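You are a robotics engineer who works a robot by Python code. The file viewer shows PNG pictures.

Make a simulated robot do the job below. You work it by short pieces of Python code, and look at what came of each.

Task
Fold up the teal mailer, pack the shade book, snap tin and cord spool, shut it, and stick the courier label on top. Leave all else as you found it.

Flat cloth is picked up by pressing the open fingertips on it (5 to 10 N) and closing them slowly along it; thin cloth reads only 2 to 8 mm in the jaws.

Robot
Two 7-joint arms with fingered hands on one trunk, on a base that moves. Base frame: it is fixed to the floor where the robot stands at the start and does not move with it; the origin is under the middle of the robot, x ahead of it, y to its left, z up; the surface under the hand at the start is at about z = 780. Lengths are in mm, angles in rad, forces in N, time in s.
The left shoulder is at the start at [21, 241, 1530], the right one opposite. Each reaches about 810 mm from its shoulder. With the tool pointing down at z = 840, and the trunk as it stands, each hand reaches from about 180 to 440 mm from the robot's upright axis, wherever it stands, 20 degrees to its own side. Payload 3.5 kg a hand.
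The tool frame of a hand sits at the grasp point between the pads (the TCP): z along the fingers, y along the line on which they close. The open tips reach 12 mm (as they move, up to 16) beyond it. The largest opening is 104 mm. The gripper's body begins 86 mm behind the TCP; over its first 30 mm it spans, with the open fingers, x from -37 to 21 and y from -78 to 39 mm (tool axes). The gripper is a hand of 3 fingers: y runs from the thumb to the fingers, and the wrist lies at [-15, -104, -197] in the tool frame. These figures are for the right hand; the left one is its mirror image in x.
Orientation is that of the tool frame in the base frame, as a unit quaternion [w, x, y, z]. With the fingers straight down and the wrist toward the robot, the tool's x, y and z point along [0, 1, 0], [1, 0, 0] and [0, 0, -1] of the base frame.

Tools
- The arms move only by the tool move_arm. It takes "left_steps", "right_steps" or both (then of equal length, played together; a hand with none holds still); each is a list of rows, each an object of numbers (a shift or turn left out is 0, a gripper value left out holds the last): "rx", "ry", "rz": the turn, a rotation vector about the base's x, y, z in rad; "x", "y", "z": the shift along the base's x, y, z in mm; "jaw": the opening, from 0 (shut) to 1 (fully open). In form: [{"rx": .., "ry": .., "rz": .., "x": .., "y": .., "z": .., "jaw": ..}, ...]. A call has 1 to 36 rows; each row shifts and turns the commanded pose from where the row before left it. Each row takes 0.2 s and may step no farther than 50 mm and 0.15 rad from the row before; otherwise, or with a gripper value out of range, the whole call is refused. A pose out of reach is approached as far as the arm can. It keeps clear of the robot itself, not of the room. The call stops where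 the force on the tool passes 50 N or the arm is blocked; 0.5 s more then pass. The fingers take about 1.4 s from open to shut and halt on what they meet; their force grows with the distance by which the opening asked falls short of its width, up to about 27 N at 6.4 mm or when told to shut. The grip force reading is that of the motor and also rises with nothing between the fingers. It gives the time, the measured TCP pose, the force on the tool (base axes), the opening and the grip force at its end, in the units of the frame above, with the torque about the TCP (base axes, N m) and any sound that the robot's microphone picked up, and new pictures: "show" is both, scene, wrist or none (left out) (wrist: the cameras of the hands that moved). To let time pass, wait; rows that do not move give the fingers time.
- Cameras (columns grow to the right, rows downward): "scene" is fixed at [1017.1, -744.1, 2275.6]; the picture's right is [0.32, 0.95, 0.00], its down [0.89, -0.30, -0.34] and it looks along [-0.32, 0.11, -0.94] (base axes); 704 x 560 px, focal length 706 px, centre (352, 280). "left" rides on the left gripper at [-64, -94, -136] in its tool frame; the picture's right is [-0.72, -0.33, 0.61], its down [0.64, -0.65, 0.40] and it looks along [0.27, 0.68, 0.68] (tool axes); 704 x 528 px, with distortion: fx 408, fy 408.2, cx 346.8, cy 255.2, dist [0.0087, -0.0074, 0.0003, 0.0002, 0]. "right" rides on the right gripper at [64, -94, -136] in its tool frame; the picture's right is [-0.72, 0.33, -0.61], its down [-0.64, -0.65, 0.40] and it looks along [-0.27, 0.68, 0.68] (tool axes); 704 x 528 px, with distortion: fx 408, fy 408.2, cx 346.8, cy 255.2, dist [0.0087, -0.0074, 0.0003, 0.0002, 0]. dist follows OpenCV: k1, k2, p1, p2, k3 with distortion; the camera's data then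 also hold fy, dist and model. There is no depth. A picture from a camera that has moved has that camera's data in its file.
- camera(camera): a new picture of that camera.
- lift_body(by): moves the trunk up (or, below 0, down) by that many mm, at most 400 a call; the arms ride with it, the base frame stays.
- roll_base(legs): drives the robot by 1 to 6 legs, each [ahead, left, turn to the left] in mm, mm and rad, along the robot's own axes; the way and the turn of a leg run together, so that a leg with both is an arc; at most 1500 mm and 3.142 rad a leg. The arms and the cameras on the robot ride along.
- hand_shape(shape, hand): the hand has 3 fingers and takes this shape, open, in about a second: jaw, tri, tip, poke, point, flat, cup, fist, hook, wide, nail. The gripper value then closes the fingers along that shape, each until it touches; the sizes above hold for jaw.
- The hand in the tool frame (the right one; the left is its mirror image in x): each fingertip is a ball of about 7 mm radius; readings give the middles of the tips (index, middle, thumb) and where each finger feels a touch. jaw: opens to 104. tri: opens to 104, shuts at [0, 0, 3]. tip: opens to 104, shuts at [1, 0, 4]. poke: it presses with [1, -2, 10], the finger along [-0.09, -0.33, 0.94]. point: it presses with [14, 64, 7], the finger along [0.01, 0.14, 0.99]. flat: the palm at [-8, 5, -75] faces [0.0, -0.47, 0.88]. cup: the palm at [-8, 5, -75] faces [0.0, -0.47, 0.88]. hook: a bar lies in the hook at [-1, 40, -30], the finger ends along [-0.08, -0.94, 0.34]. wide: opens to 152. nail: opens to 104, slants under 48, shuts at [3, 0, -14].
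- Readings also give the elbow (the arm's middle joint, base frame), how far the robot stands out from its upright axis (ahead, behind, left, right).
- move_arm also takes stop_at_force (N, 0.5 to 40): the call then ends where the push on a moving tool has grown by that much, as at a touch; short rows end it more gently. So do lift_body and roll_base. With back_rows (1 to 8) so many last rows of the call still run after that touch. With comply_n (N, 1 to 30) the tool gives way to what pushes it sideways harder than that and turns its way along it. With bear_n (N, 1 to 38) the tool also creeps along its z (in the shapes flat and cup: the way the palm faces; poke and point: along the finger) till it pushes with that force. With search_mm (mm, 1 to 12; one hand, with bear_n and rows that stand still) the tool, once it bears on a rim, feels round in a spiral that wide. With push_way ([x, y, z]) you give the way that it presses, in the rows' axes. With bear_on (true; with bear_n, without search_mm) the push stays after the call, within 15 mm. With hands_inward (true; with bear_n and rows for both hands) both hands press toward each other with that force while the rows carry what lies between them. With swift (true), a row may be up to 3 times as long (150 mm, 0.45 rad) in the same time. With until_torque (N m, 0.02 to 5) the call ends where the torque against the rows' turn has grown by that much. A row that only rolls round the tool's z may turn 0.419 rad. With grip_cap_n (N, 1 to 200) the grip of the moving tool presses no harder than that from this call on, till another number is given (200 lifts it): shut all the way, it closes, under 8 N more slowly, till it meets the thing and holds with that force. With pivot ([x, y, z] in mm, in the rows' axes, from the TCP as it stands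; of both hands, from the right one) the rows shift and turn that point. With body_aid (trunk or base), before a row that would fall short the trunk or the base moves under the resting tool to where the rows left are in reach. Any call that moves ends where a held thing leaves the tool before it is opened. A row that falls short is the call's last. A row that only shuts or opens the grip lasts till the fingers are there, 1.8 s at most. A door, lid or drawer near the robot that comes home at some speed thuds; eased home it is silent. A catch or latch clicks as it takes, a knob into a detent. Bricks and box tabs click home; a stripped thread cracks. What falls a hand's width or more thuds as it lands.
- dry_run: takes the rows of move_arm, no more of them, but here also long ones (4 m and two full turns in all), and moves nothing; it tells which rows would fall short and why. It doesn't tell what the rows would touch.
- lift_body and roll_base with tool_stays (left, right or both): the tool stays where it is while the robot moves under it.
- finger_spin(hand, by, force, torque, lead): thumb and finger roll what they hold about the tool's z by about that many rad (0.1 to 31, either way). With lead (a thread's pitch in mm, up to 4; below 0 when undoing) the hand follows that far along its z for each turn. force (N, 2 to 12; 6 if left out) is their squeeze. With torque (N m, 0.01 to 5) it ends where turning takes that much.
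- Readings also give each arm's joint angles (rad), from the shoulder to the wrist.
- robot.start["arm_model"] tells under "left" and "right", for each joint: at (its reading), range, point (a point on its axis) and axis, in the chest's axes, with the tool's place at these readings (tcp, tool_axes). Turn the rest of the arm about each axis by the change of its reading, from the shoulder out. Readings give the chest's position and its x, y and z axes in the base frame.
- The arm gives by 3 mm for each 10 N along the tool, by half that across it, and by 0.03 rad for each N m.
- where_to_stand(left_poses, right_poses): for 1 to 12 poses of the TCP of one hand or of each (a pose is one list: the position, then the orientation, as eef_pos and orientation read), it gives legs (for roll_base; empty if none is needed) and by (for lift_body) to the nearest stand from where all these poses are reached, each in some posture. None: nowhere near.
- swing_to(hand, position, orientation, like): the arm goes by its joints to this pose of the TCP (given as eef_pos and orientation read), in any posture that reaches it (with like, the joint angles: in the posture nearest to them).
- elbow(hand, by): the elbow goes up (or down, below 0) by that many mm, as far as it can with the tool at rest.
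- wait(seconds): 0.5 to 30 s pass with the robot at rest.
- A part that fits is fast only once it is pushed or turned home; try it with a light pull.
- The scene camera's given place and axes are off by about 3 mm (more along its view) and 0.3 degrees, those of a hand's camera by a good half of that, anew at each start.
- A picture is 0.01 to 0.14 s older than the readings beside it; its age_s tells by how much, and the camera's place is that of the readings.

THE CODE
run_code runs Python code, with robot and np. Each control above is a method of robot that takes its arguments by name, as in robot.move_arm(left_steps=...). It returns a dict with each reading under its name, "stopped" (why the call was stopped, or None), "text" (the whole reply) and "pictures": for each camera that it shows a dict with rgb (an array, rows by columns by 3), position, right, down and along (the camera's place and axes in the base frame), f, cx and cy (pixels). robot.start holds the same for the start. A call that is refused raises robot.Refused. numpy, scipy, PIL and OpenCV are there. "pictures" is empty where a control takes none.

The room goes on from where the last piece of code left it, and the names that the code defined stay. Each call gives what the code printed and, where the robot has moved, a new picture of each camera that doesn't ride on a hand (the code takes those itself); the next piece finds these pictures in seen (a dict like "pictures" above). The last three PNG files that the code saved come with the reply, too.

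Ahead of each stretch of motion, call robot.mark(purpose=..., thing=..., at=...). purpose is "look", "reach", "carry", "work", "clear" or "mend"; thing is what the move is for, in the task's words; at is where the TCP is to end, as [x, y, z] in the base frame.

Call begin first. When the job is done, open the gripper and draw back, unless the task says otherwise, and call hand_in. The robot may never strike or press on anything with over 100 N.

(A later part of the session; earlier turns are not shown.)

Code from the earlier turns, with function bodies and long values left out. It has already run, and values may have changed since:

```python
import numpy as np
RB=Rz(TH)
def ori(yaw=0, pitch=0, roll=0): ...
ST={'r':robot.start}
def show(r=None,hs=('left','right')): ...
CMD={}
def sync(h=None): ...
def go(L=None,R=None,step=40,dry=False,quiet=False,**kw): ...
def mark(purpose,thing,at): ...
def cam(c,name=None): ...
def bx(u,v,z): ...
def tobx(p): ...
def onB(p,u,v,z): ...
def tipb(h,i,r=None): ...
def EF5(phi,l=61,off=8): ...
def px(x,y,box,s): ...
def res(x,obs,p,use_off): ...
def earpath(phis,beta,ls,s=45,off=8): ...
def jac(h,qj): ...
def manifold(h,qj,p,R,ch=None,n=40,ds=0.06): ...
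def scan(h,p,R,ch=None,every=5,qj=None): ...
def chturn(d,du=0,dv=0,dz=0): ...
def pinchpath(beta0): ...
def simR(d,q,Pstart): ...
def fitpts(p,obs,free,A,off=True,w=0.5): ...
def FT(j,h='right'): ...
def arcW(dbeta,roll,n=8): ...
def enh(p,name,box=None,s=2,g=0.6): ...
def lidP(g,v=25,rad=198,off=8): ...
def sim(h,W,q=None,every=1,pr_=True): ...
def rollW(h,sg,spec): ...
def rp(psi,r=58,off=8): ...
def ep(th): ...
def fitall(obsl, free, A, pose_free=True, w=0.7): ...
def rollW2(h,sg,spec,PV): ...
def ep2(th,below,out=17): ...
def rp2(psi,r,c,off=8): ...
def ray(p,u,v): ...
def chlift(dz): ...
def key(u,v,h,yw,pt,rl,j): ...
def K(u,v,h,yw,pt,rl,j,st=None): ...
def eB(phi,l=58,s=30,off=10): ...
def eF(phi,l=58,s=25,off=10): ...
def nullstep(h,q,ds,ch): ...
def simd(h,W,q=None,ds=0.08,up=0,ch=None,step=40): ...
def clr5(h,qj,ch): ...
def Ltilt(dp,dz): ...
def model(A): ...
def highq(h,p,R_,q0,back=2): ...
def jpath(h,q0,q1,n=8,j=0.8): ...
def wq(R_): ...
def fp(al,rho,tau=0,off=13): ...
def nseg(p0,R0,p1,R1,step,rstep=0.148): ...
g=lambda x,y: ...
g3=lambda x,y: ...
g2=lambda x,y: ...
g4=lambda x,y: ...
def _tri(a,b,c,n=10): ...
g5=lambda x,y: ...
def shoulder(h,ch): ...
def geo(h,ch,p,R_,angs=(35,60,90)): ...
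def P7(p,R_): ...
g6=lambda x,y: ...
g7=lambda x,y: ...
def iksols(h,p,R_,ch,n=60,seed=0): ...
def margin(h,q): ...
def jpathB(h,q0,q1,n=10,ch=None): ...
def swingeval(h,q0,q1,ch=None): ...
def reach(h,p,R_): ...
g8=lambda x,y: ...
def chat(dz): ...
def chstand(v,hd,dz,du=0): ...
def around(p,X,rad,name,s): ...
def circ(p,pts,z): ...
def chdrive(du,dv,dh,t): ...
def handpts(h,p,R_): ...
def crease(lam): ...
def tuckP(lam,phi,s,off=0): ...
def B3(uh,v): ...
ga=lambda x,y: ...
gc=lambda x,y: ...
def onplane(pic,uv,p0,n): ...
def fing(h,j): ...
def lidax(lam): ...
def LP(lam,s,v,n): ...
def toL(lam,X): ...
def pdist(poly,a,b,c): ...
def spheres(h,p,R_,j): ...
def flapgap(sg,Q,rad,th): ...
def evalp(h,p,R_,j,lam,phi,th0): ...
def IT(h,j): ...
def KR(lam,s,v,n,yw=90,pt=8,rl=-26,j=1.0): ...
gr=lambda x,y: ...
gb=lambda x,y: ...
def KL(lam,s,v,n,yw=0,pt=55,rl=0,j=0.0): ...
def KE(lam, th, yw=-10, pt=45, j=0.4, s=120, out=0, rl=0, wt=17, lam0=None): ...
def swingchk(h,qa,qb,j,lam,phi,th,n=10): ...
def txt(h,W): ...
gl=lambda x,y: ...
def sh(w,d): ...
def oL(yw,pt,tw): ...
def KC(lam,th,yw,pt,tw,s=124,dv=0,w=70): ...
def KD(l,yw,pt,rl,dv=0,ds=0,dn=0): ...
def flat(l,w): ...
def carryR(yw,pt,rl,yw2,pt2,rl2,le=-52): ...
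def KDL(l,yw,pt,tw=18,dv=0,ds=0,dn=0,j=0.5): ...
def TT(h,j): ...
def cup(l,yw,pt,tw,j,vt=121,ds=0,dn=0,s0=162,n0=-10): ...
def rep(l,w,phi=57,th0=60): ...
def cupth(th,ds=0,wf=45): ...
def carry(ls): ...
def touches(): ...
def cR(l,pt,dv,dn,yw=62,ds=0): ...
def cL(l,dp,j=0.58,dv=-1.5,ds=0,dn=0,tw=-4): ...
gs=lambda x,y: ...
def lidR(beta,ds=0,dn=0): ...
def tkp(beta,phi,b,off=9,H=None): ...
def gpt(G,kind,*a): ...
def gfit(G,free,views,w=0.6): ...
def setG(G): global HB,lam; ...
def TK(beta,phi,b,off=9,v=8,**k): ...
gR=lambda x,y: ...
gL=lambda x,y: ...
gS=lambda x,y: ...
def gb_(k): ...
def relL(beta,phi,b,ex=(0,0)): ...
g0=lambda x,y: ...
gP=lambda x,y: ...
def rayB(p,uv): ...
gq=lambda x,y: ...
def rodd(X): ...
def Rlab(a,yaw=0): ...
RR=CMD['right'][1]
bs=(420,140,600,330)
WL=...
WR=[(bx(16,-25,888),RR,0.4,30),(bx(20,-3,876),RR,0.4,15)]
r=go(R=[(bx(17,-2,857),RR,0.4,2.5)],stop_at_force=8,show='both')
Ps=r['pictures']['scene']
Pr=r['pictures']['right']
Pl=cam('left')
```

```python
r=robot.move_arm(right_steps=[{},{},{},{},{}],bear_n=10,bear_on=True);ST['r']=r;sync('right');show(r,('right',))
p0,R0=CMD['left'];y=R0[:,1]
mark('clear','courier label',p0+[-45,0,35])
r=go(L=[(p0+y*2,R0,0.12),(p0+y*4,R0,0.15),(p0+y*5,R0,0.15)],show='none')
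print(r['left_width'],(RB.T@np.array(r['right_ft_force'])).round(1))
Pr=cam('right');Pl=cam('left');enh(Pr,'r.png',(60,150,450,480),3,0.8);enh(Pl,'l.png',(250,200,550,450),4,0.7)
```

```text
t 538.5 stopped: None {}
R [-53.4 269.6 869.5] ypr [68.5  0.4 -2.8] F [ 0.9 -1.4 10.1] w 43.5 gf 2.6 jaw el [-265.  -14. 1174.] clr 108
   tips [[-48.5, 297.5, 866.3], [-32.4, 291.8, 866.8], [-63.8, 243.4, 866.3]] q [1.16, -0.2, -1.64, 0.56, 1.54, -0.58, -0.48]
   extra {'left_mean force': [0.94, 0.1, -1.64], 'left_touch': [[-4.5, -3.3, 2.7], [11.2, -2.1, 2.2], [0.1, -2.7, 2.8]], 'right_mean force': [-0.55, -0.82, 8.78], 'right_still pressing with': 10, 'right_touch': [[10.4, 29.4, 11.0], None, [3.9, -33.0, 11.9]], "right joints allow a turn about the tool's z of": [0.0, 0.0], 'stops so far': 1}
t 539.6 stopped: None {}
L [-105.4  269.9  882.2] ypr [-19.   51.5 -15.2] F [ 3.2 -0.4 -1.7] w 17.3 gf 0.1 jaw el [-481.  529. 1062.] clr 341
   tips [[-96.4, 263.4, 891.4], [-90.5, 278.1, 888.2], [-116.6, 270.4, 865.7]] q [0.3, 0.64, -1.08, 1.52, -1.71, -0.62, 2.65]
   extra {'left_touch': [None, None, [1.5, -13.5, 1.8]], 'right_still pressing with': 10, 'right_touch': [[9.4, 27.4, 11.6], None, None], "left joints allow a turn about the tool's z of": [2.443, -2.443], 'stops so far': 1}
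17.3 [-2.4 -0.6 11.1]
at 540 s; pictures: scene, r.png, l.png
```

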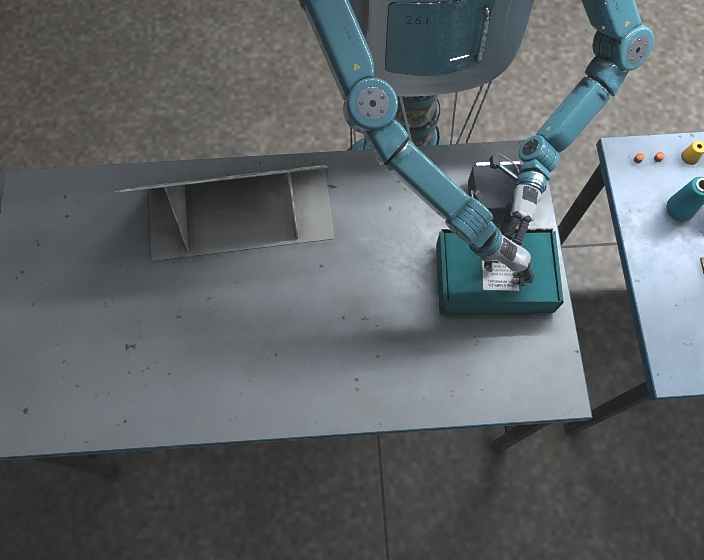

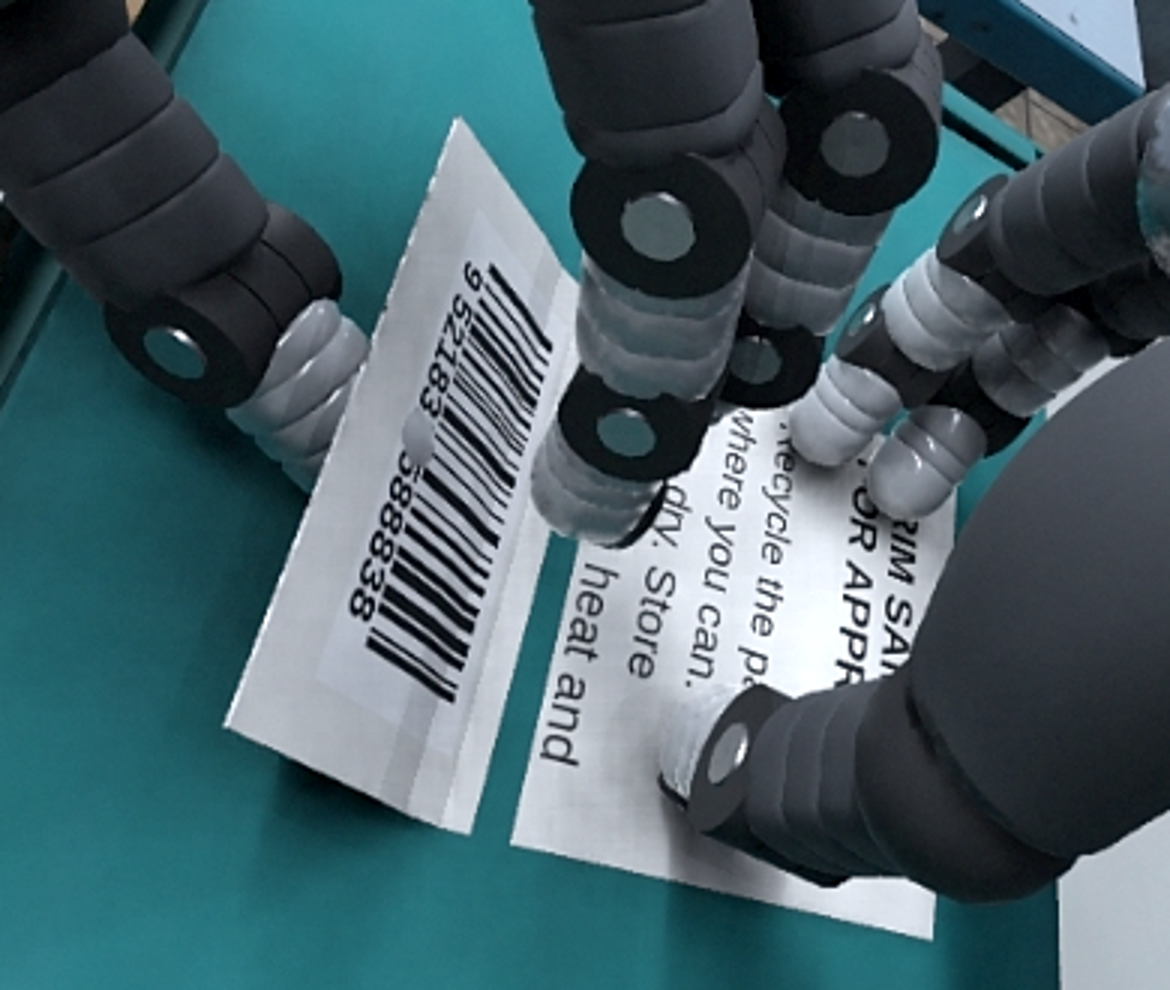

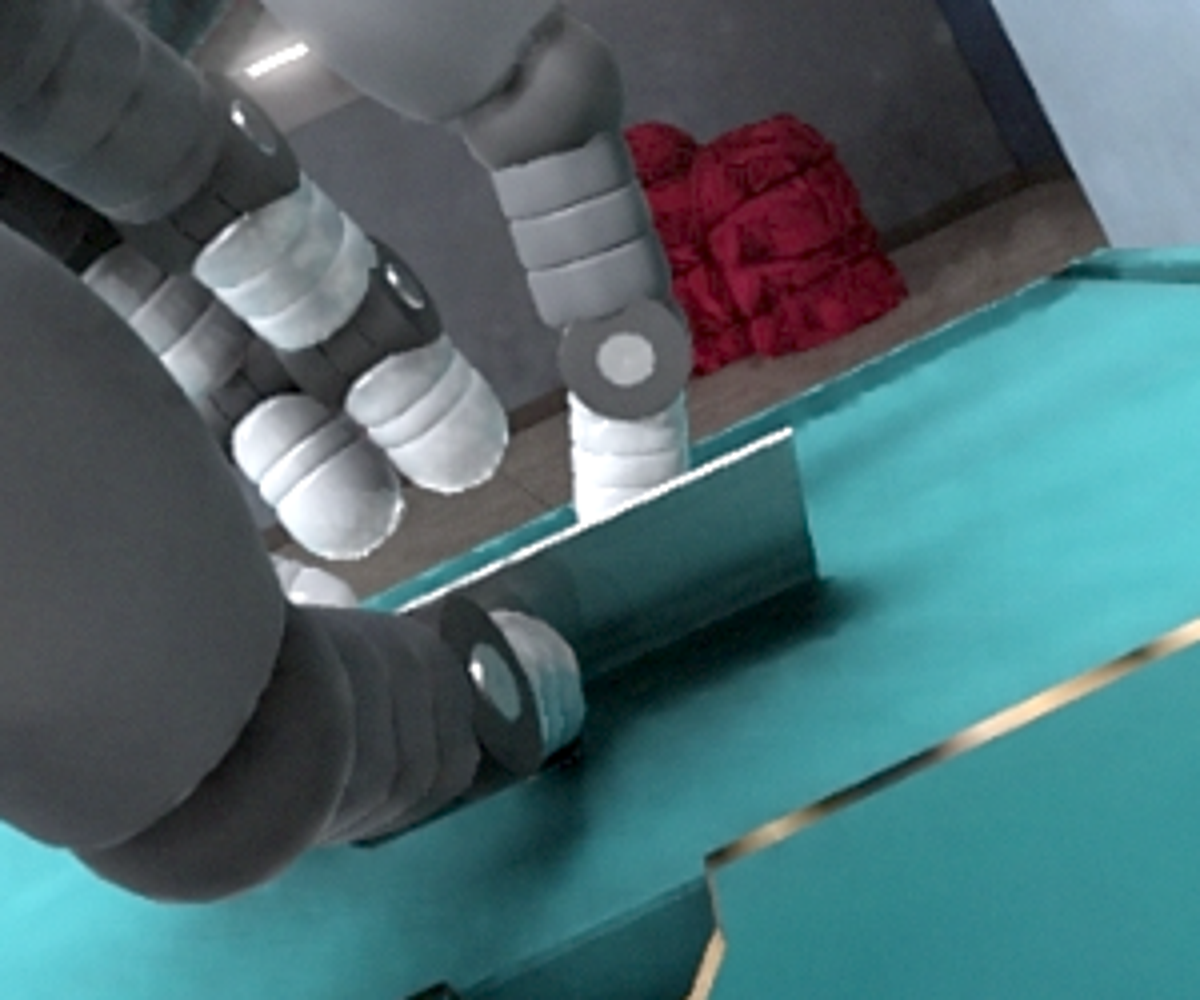

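```python
r=robot.wait(seconds=1);ST['r']=r;show(r)
Pr=cam('right');enh(Pr,'r.png',(60,150,450,480),3,0.8)
for n,a in [('strip edge',(471,833)),('plate edge',(512,845)),('far r',(933,939))]:
    print(n,tobx(onB(Pr,*px(*a,(60,150),3),859)).round(1))
```

```text
t 540.6 stopped: None {}
L [-107.1  269.8  882.6] ypr [-19.   51.5 -15.2] F [-0.1  1.4  0.2] w 18.0 gf 0.1 jaw el [-485.  529. 1063.] clr 343
   tips [[-96.0, 262.6, 893.0], [-91.8, 278.0, 888.9], [-117.5, 268.8, 866.9]] q [0.3, 0.64, -1.08, 1.52, -1.71, -0.62, 2.65]
R [-53.5 269.5 871.4] ypr [68.6  0.4 -2.8] F [-1.6 -1.3  8.4] w 39.9 gf 0.1 jaw el [-262.  -15. 1175.] clr 110
   tips [[-48.2, 297.9, 867.2], [-32.6, 291.4, 868.2], [-63.8, 243.2, 868.2]] q [1.16, -0.2, -1.64, 0.57, 1.54, -0.58, -0.48]
   extra {'left_mean force': [1.55, 0.3, -0.57], 'left_touch': [None, None, [-0.4, -10.4, 3.0]], 'right_mean force': [-1.93, -0.88, 11.05], 'right_still pressing with': 10, 'right_touch': [[10.0, 28.8, 12.5], None, [4.2, -33.3, 11.8]], 'stops so far': 1}
strip edge [-19.5 -41.8 859. ]
plate edge [-14.2 -42.2 859. ]
far r [ 53.4 -44.4 859. ]
at 541 s; pictures: scene, r.png
```

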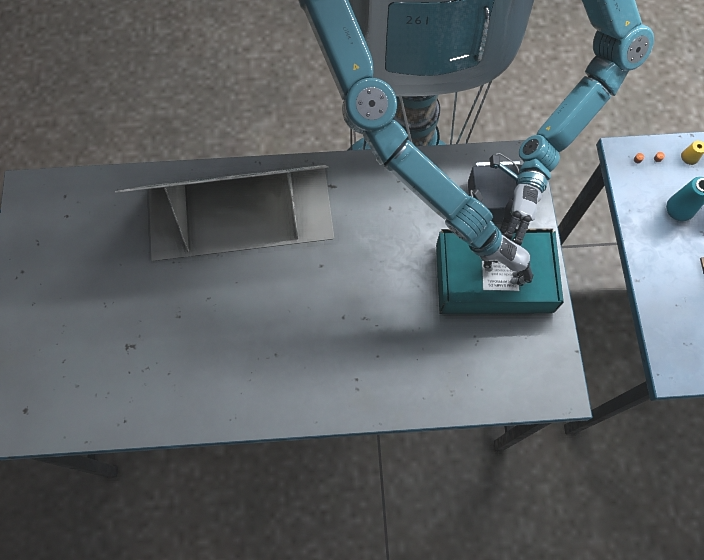

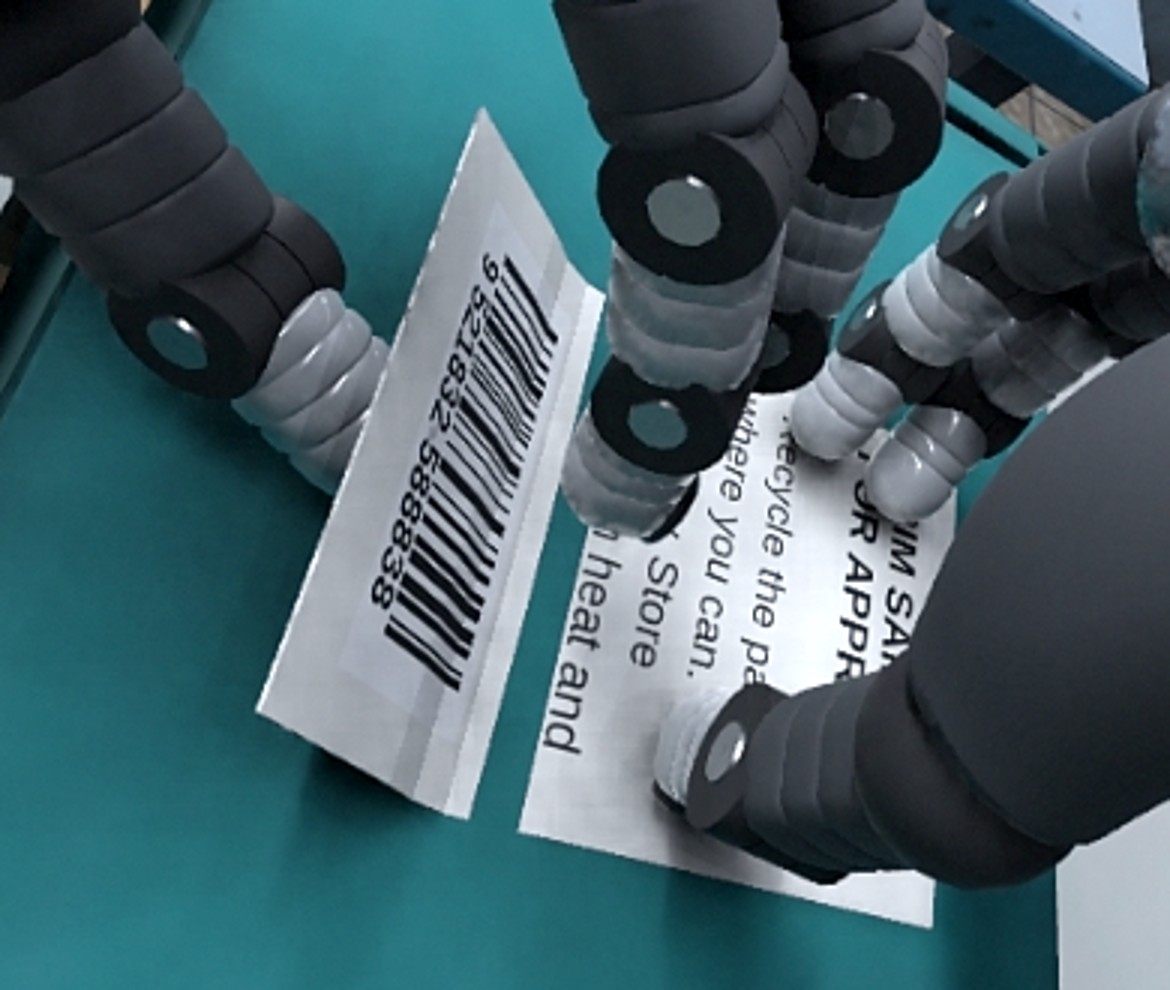

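```python
print(r['text'])
Pl=cam('left');Pr=cam('right');enh(Pl,'l.png',(300,270,500,430),6,0.55);enh(Pr,'r.png',(130,330,280,460),8,0.9)
```

```text
clock: 540.6
left_eef_pos: [565.9, -255.6, 882.6]
left_orientation: [0.438, 0.77, 0.455, 0.089]
left_ft_force: [0.3, 1.4, 0.2]
left_mean force: [1.55, 0.3, -0.57]
left_moment: [0.04, 0.03, -0.01]
left_width: 18.0
left_finger_force: 0.1
left_shape: jaw
left_fingertips: [[-5.8, 15.2, 4.4], [10.6, 14.7, 3.4], [-0.1, -18.6, 2.7]]
left_touch: [-, -, [-0.4, -10.4, 3.0]]
left_joint angles: [0.297, 0.642, -1.084, 1.525, -1.71, -0.616, 2.649]
left_elbow: [281.0, 103.5, 1063.3]
right_eef_pos: [617.1, -271.7, 871.4]
right_orientation: [0.024, 0.33, 0.944, -0.005]
right_ft_force: [-1.9, -0.8, 8.4]
right_mean force: [-1.93, -0.88, 11.05]
right_still pressing with: 10
right_moment: [0.21, -0.05, 0.07]
right_width: 39.9
right_finger_force: 0.1
right_shape: jaw
right_fingertips: [[5.7, 28.3, 4.1], [-11.3, 28.0, 3.9], [0.2, -28.3, 3.0]]
right_touch: [[10.0, 28.8, 12.5], -, [4.2, -33.3, 11.8]]
right_joint angles: [1.157, -0.199, -1.641, 0.571, 1.545, -0.578, -0.485]
right_elbow: [333.9, -482.0, 1175.5]
trunk travel left (down, up): [-405.0, 349.0]
robot x, y, heading: [72.8, -261.0, -0.237]
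stands out: [572.0, 240.0, 477.0, 303.0]
chest position: [95.3, -267.1, 1311.9]
chest axes: [[0.9705, -0.2341, -0.0584], [0.2345, 0.9721, 0.0001], [0.0567, -0.0138, 0.9983]]
stops so far: 1
at 541 s; pictures: l.png, r.png
```

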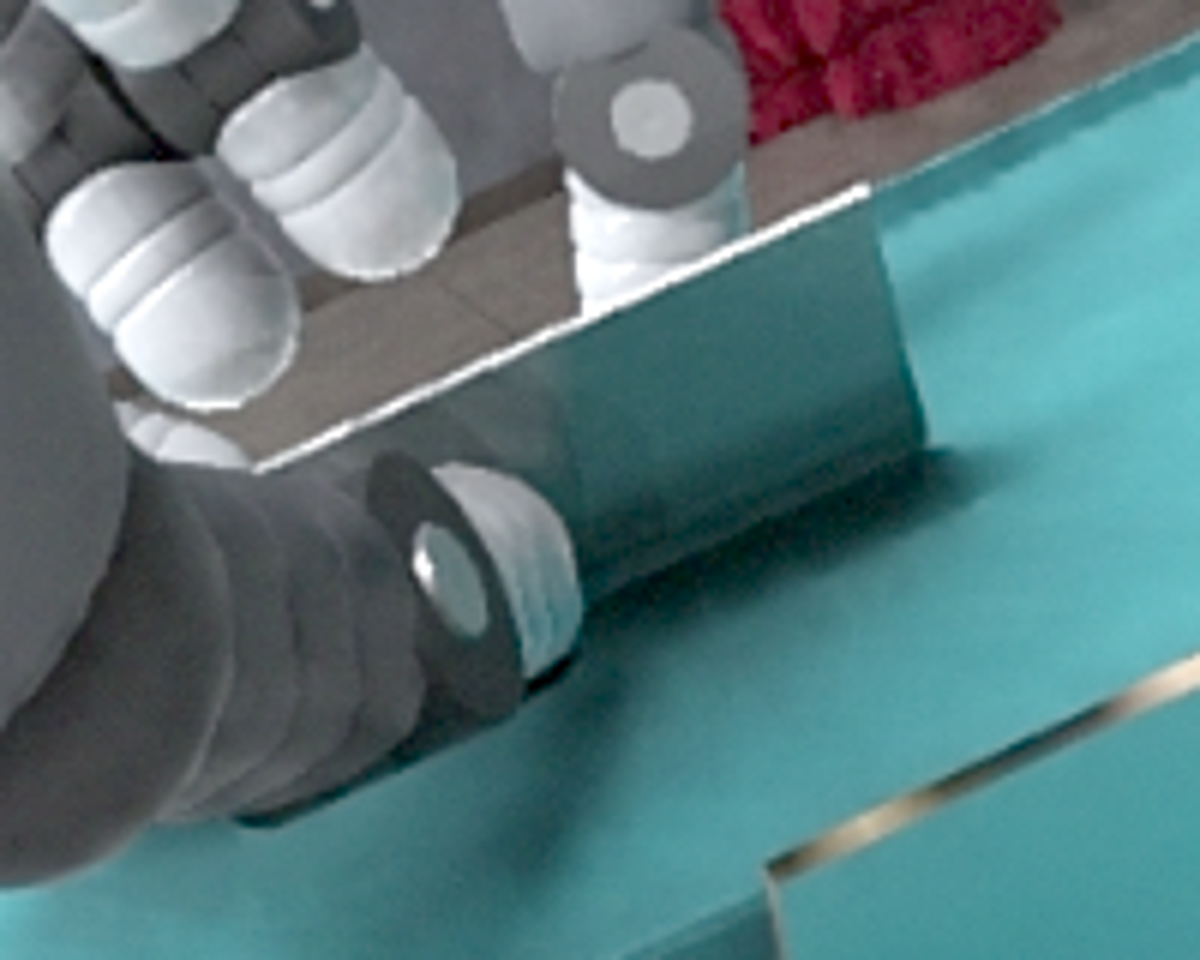

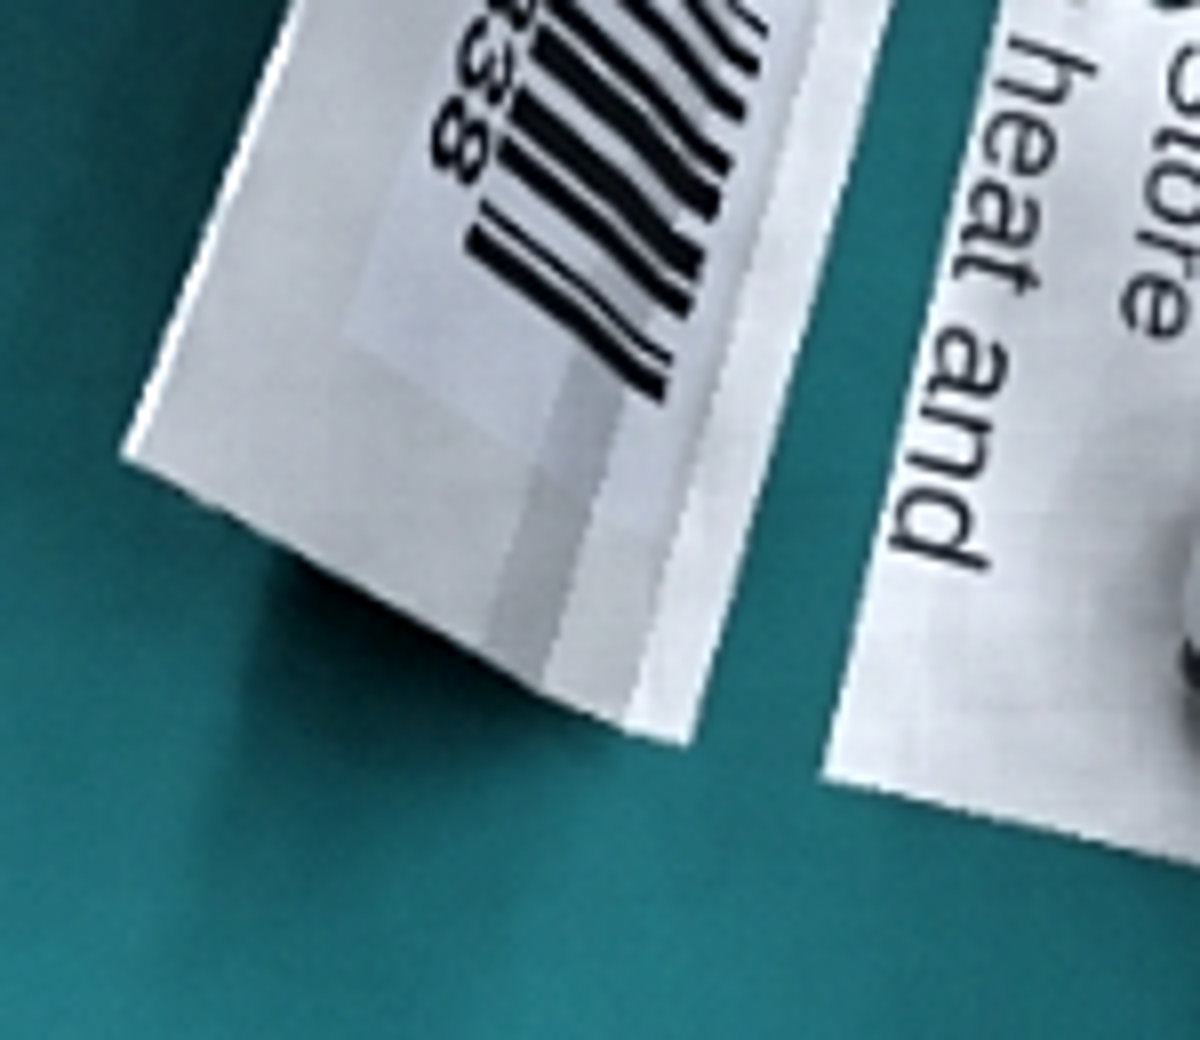

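```python
r=robot.wait(seconds=1);ST['r']=r;show(r)
Pr=cam('right');enh(Pr,'r.png',(60,150,450,480),3,0.8)
```

```text
t 541.6 stopped: None {}
L [-106.7  269.7  882.4] ypr [-19.   51.5 -15.2] F [ 0.1  0.6 -0.6] w 17.3 gf 0.1 jaw el [-486.  527. 1059.] clr 342
   tips [[-95.5, 262.5, 892.8], [-91.4, 277.9, 888.7], [-116.0, 267.2, 868.8]] q [0.3, 0.64, -1.08, 1.52, -1.71, -0.62, 2.65]
R [-53.  270.5 870.5] ypr [68.8  0.6 -2.8] F [-1.9 -1.6  9.1] w 42.9 gf 0.1 jaw el [-267.  -15. 1175.] clr 110
   tips [[-47.9, 298.9, 866.4], [-32.5, 291.4, 866.8], [-63.7, 243.5, 868.0]] q [1.15, -0.2, -1.64, 0.57, 1.55, -0.57, -0.49]
   extra {'left_mean force': [0.21, 0.18, 0.28], 'right_mean force': [-2.06, -1.28, 9.27], 'right_still pressing with': 10, 'right_touch': [[10.5, 28.7, 12.3], None, None], 'stops so far': 1}
at 542 s; pictures: scene, r.png
```

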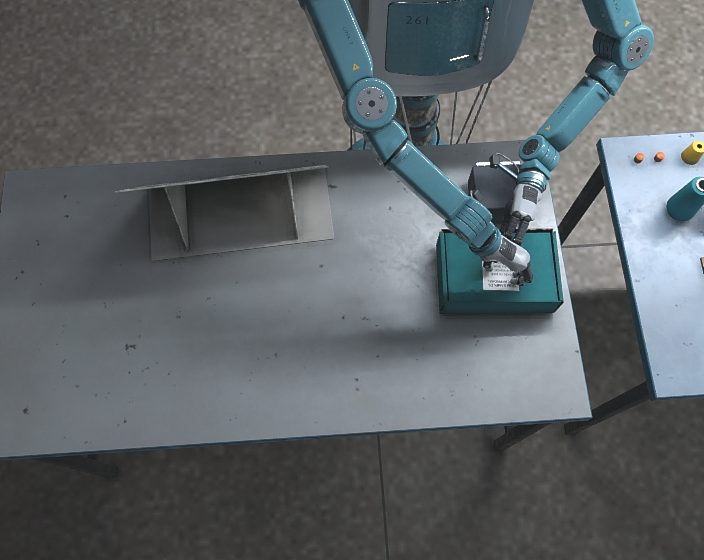

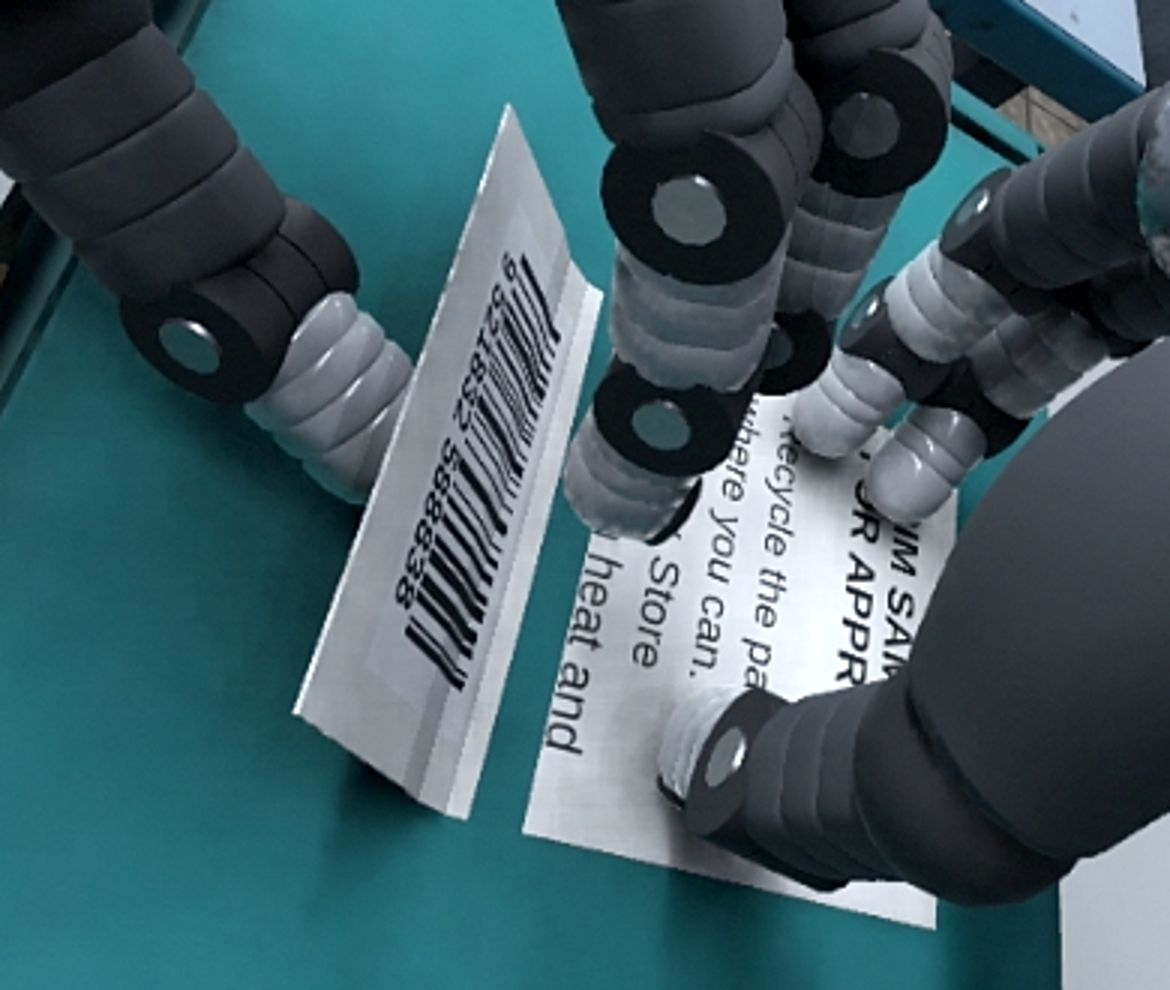

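```python
p0,R0=CMD['left']
W=[(p0+[-14,0,2],R0,0.15,5),(p0+[-34,0,12],R0,0.15,6)]
mark('clear','courier label',p0+[-34,0,12])
r=go(L=W,stop_at_force=3.5,show='wrist')
Pl=r['pictures']['left'];Pr=cam('right');enh(Pr,'r.png',(20,130,450,480),3,0.8);enh(Pl,'l.png',(250,200,550,450),4,0.7)
```

```text
t 544.3 stopped: None {}
L [-140.3  271.1  894.3] ypr [-19.   51.5 -15.2] F [-0.6 -0.6 -0.6] w 16.8 gf 0.1 jaw el [-510.  542. 1066.] clr 344
   tips [[-129.1, 263.9, 904.7], [-125.0, 279.2, 900.6], [-149.6, 268.5, 880.7]] q [0.21, 0.7, -1.06, 1.66, -1.66, -0.64, 2.56]
   extra {'right_still pressing with': 10, 'right_touch': [[10.2, 29.5, 12.5], None, [4.2, -31.3, 12.2]], "left joints allow a turn about the tool's z of": [2.443, -2.443], 'stops so far': 1}
at 544 s; pictures: scene, r.png, l.png
```

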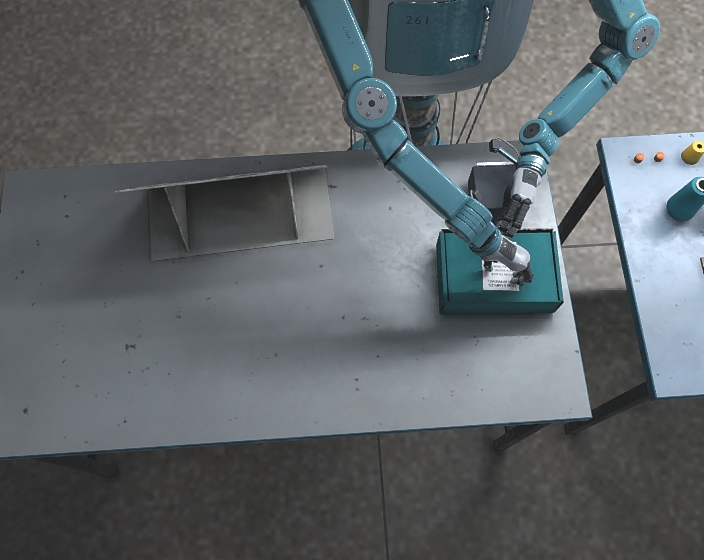

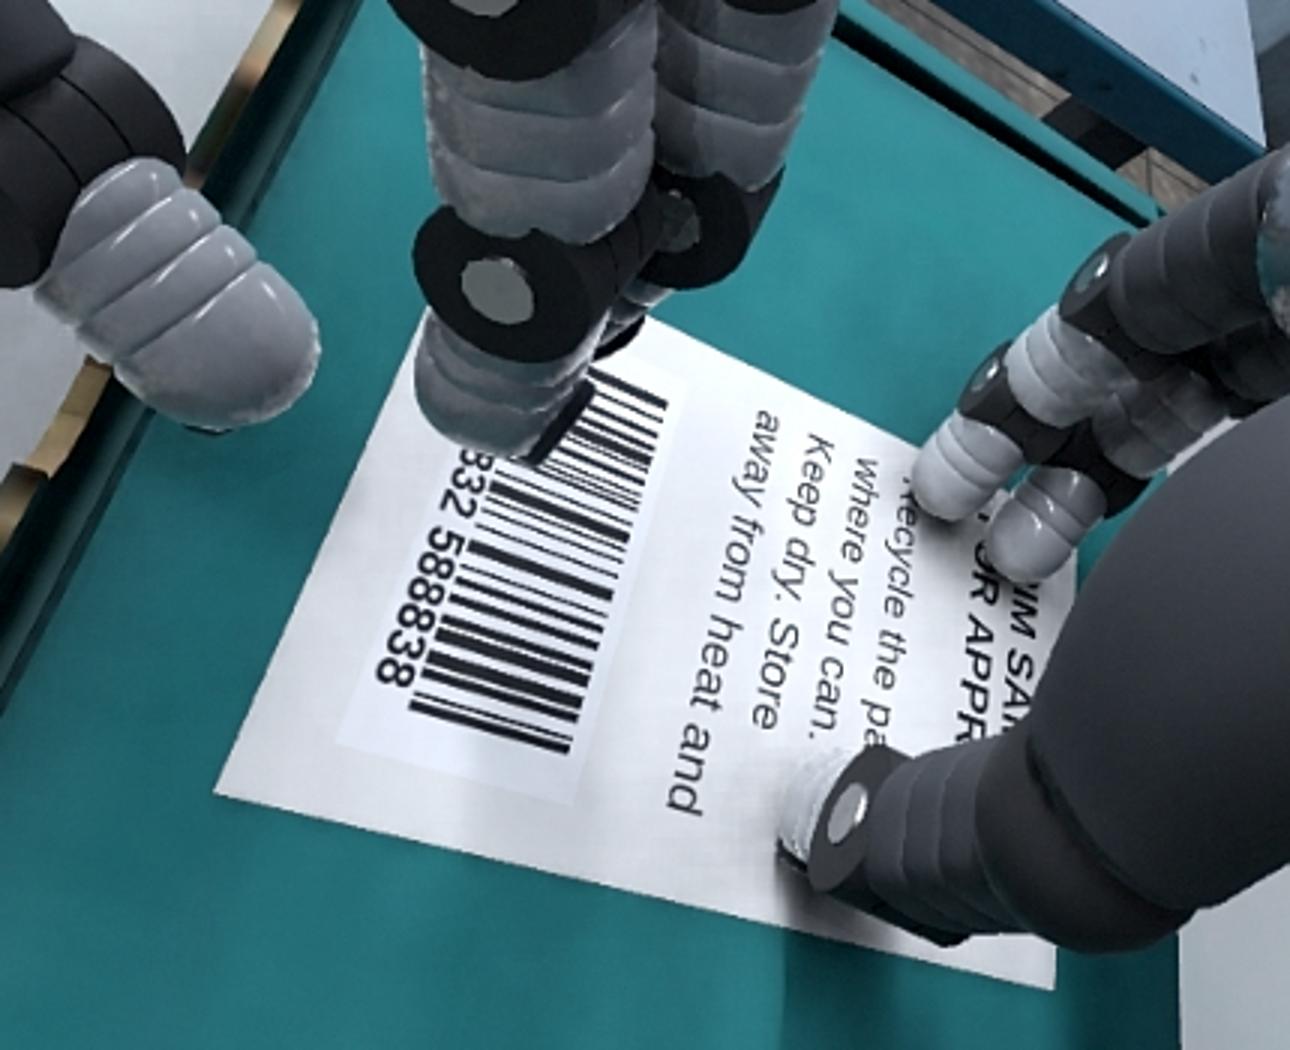

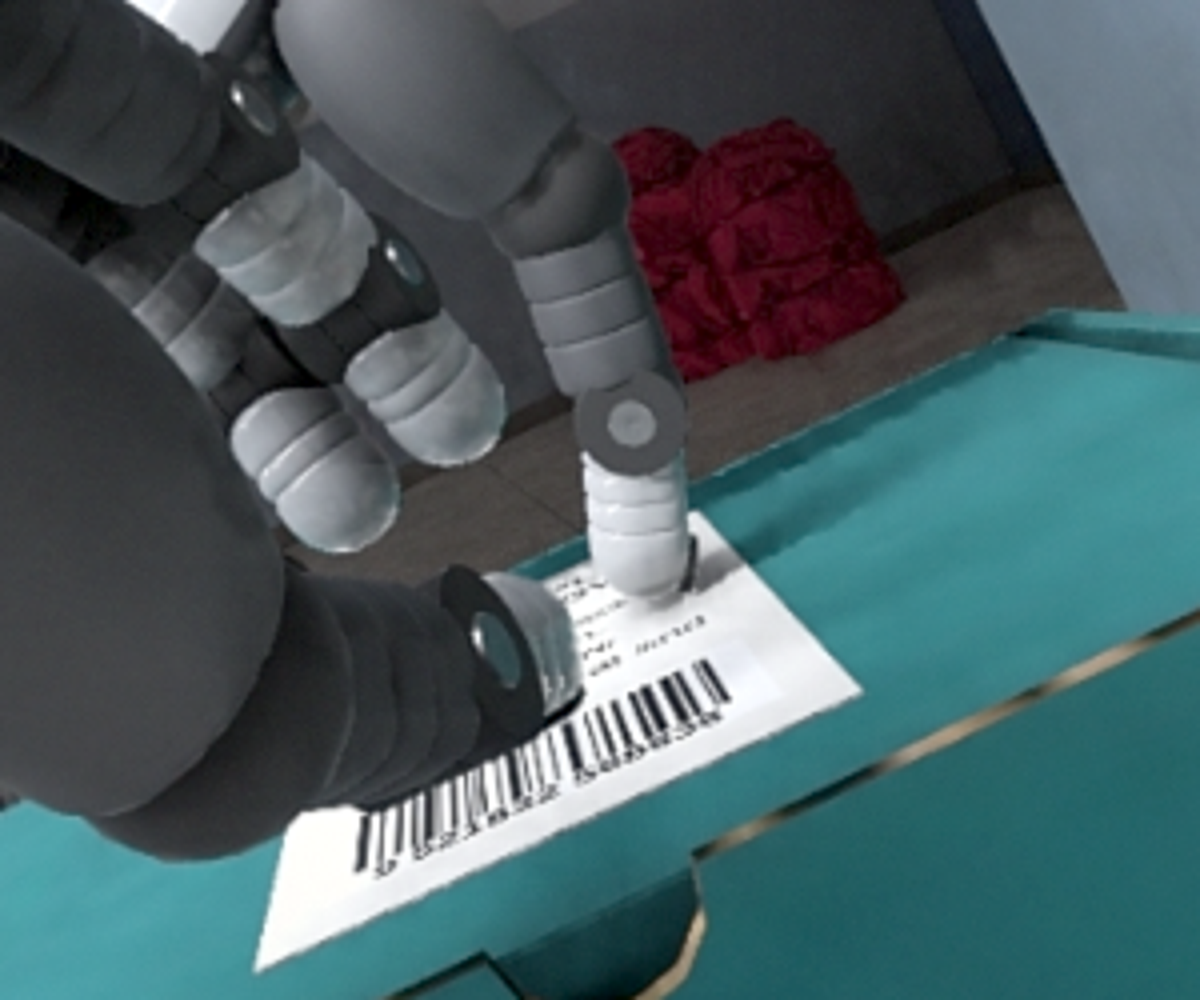

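```python
pL=np.array([-200,350,990.]);RLf=ori(-28,45,0)
WL=[((-165,290,935),CMD['left'][1],0.5,30),(pL,RLf,1.0,30)]
pr0=CMD['right'][0]
WR=[(pr0+[0,0,10],RR,0.4,10),(bx(26,-44,881),RR,0.4,22),(bx(26,-44,874),RR,0.4,8)]
r=go(L=WL,R=WR,dry=True);sim('left',WL)
for X in (bx(-12,-2,866),bx(-44,-2,866)): print(txt('right',[(X,RR,0.4)]))
```

```text
left pred clr [356, 367, 382, 398, 415] maxerr 0 elbow [-543.  642. 1198.] q [ 0.11  1.26 -0.95  2.17 -1.43 -0.51  2.29] sh-wr 322
right pred clr [109, 101, 93, 86, 84] maxerr 0 elbow [-251.  -67. 1178.] q [ 1.18 -0.02 -1.67  0.79  1.51 -0.57 -0.41] sh-wr 557
5 rows; every row is in reach
left fingertips at the last pose, as now bent (base frame): [[504.0, -166.0, 998.0], [516.0, -153.0, 998.0], [492.0, -146.0, 976.0]]
right fingertips at the last pose, as now bent (base frame): [[625.0, -291.0, 867.0], [637.0, -302.0, 868.0], [595.0, -338.0, 868.0]]
0 [-81.   9. 134.] camB [-327.  279.  942.] el [-520.  557. 1082.] toOther 115 sw 411 clr 356 e 0 [ 0.17  0.78 -1.03  1.78 -1.61 -0.64  2.5 ]
1 [-94.  18. 154.] camB [-340.  289.  963.] el [-531.  573. 1095.] toOther 109 sw 388 clr 367 e 0 [ 0.13  0.85 -1.01  1.89 -1.55 -0.64  2.44]
2 [-106.   37.  172.] camB [-352.  316.  981.] el [-536.  600. 1125.] toOther 118 sw 363 clr 382 e 0 [ 0.12  0.98 -0.99  1.99 -1.49 -0.59  2.37]
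3 [-118.   57.  190.] camB [-363.  343. 1000.] el [-540.  623. 1159.] toOther 133 sw 341 clr 398 e 0 [ 0.11  1.12 -0.97  2.09 -1.45 -0.55  2.31]
4 [-130.   77.  209.] camB [-374.  370. 1020.] el [-543.  642. 1198.] toOther 152 sw 322 clr 415 e 0 [ 0.11  1.26 -0.95  2.17 -1.43 -0.51  2.29]
every row is in reach
every row is in reach
at 544 s; pictures: scene
```

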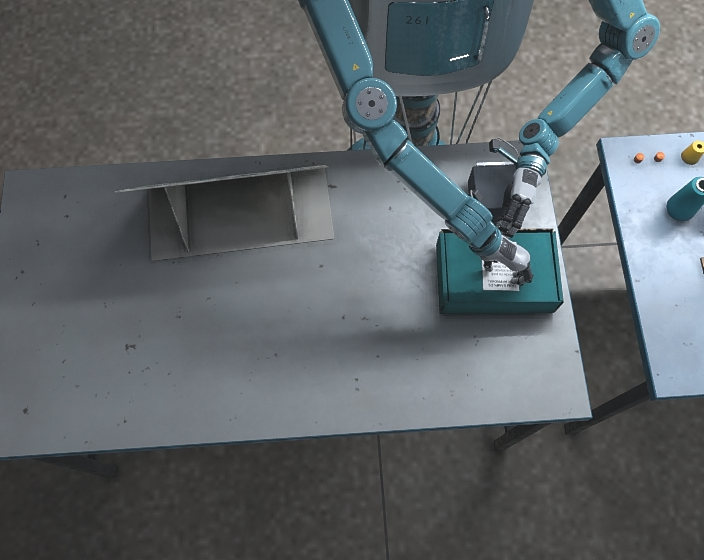

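```python
WL=[((-165,295,935),CMD['left'][1],0.3,30),(pL,RLf,1.0,24)]
mark('clear','courier label',pL)
r=go(L=WL,R=WR,quiet=True);print(r['stopped'])
def dab(X):
    r=robot.move_arm(right_steps=[{},{},{},{},{}],bear_n=10);ST['r']=r;sync('right')
    print(r['stopped'],'F',np.round(r['right_ft_force'],1),r.get('right_mean force'),[tipb('right',i).tolist() for i in range(3)],r.get('right_touch'))
mark('work','courier label',bx(26,-44,870));dab(None)
for u,v,z in ((-12,-2,872.5),(-43,-2,871.5)):
    mark('work','courier label',bx(u,v,z-3))
    p=CMD['right'][0]
    r=go(R=[(p+[0,0,11],RR,0.4,11),(bx(u,v,z+8),RR,0.4,25),(bx(u,v,z),RR,0.4,8)],quiet=True);print(r['stopped'])
    dab(None)
show()
Pl=cam('left');Pr=cam('right');enh(Pr,'r.png',None,2,0.8);enh(Pl,'l.png',None,2,0.7)
```

```text
None
None F [-0.9 -1.1 12.3] [-0.69, -0.02, 7.58] [[31.8, -17.0, 867.2], [48.3, -21.6, 866.6], [17.7, -72.2, 867.3]] [[10.1, 27.4, 11.4], [-6.7, 26.1, 11.9], [3.8, -32.3, 11.6]]
None
None F [-1.7 -1.9 11.8] [-0.35, -1.51, 9.51] [[-9.9, 25.9, 866.3], [6.2, 20.9, 866.7], [-23.5, -29.0, 866.5]] [[9.9, 27.2, 12.0], None, [3.8, -33.0, 12.3]]
None
None F [ 0.2 -1.4  9. ] [0.18, -1.11, 9.61] [[-38.9, 24.3, 863.8], [-21.9, 20.1, 863.7], [-51.8, -29.6, 864.3]] [[9.9, 28.3, 12.1], None, None]
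t 552.8 stopped: None {}
L [-201.2  349.   989.7] ypr [-27.8  45.1   0.1] F [ 0.3 -0.2  0.6] w 103.4 gf 0.0 jaw el [-543.  646. 1197.] clr 413
   tips [[-165.2, 322.5, 1029.2], [-156.8, 337.9, 1028.6], [-236.6, 367.3, 947.0]] q [0.1, 1.26, -0.94, 2.18, -1.43, -0.52, 2.27]
R [-113.   268.8  867.7] ypr [68.9  0.3 -2.7] F [ 0.6 -1.3  9. ] w 42.3 gf 0.1 jaw el [-260.  -71. 1161.] clr 72
   tips [[-109.3, 295.9, 863.8], [-92.4, 291.3, 863.7], [-123.1, 242.2, 864.3]] q [1.11, -0.01, -1.63, 1.06, 1.04, -0.63, 0.05]
   extra {'left_mean force': [-0.01, 0.05, -0.12], 'right_mean force': [0.18, -1.11, 9.61], 'right_touch': [[9.9, 28.3, 12.1], None, None], "right joints allow a turn about the tool's z of": [1.222, 0.0], 'stops so far': 1}
at 553 s; pictures: scene, r.png, l.png
```

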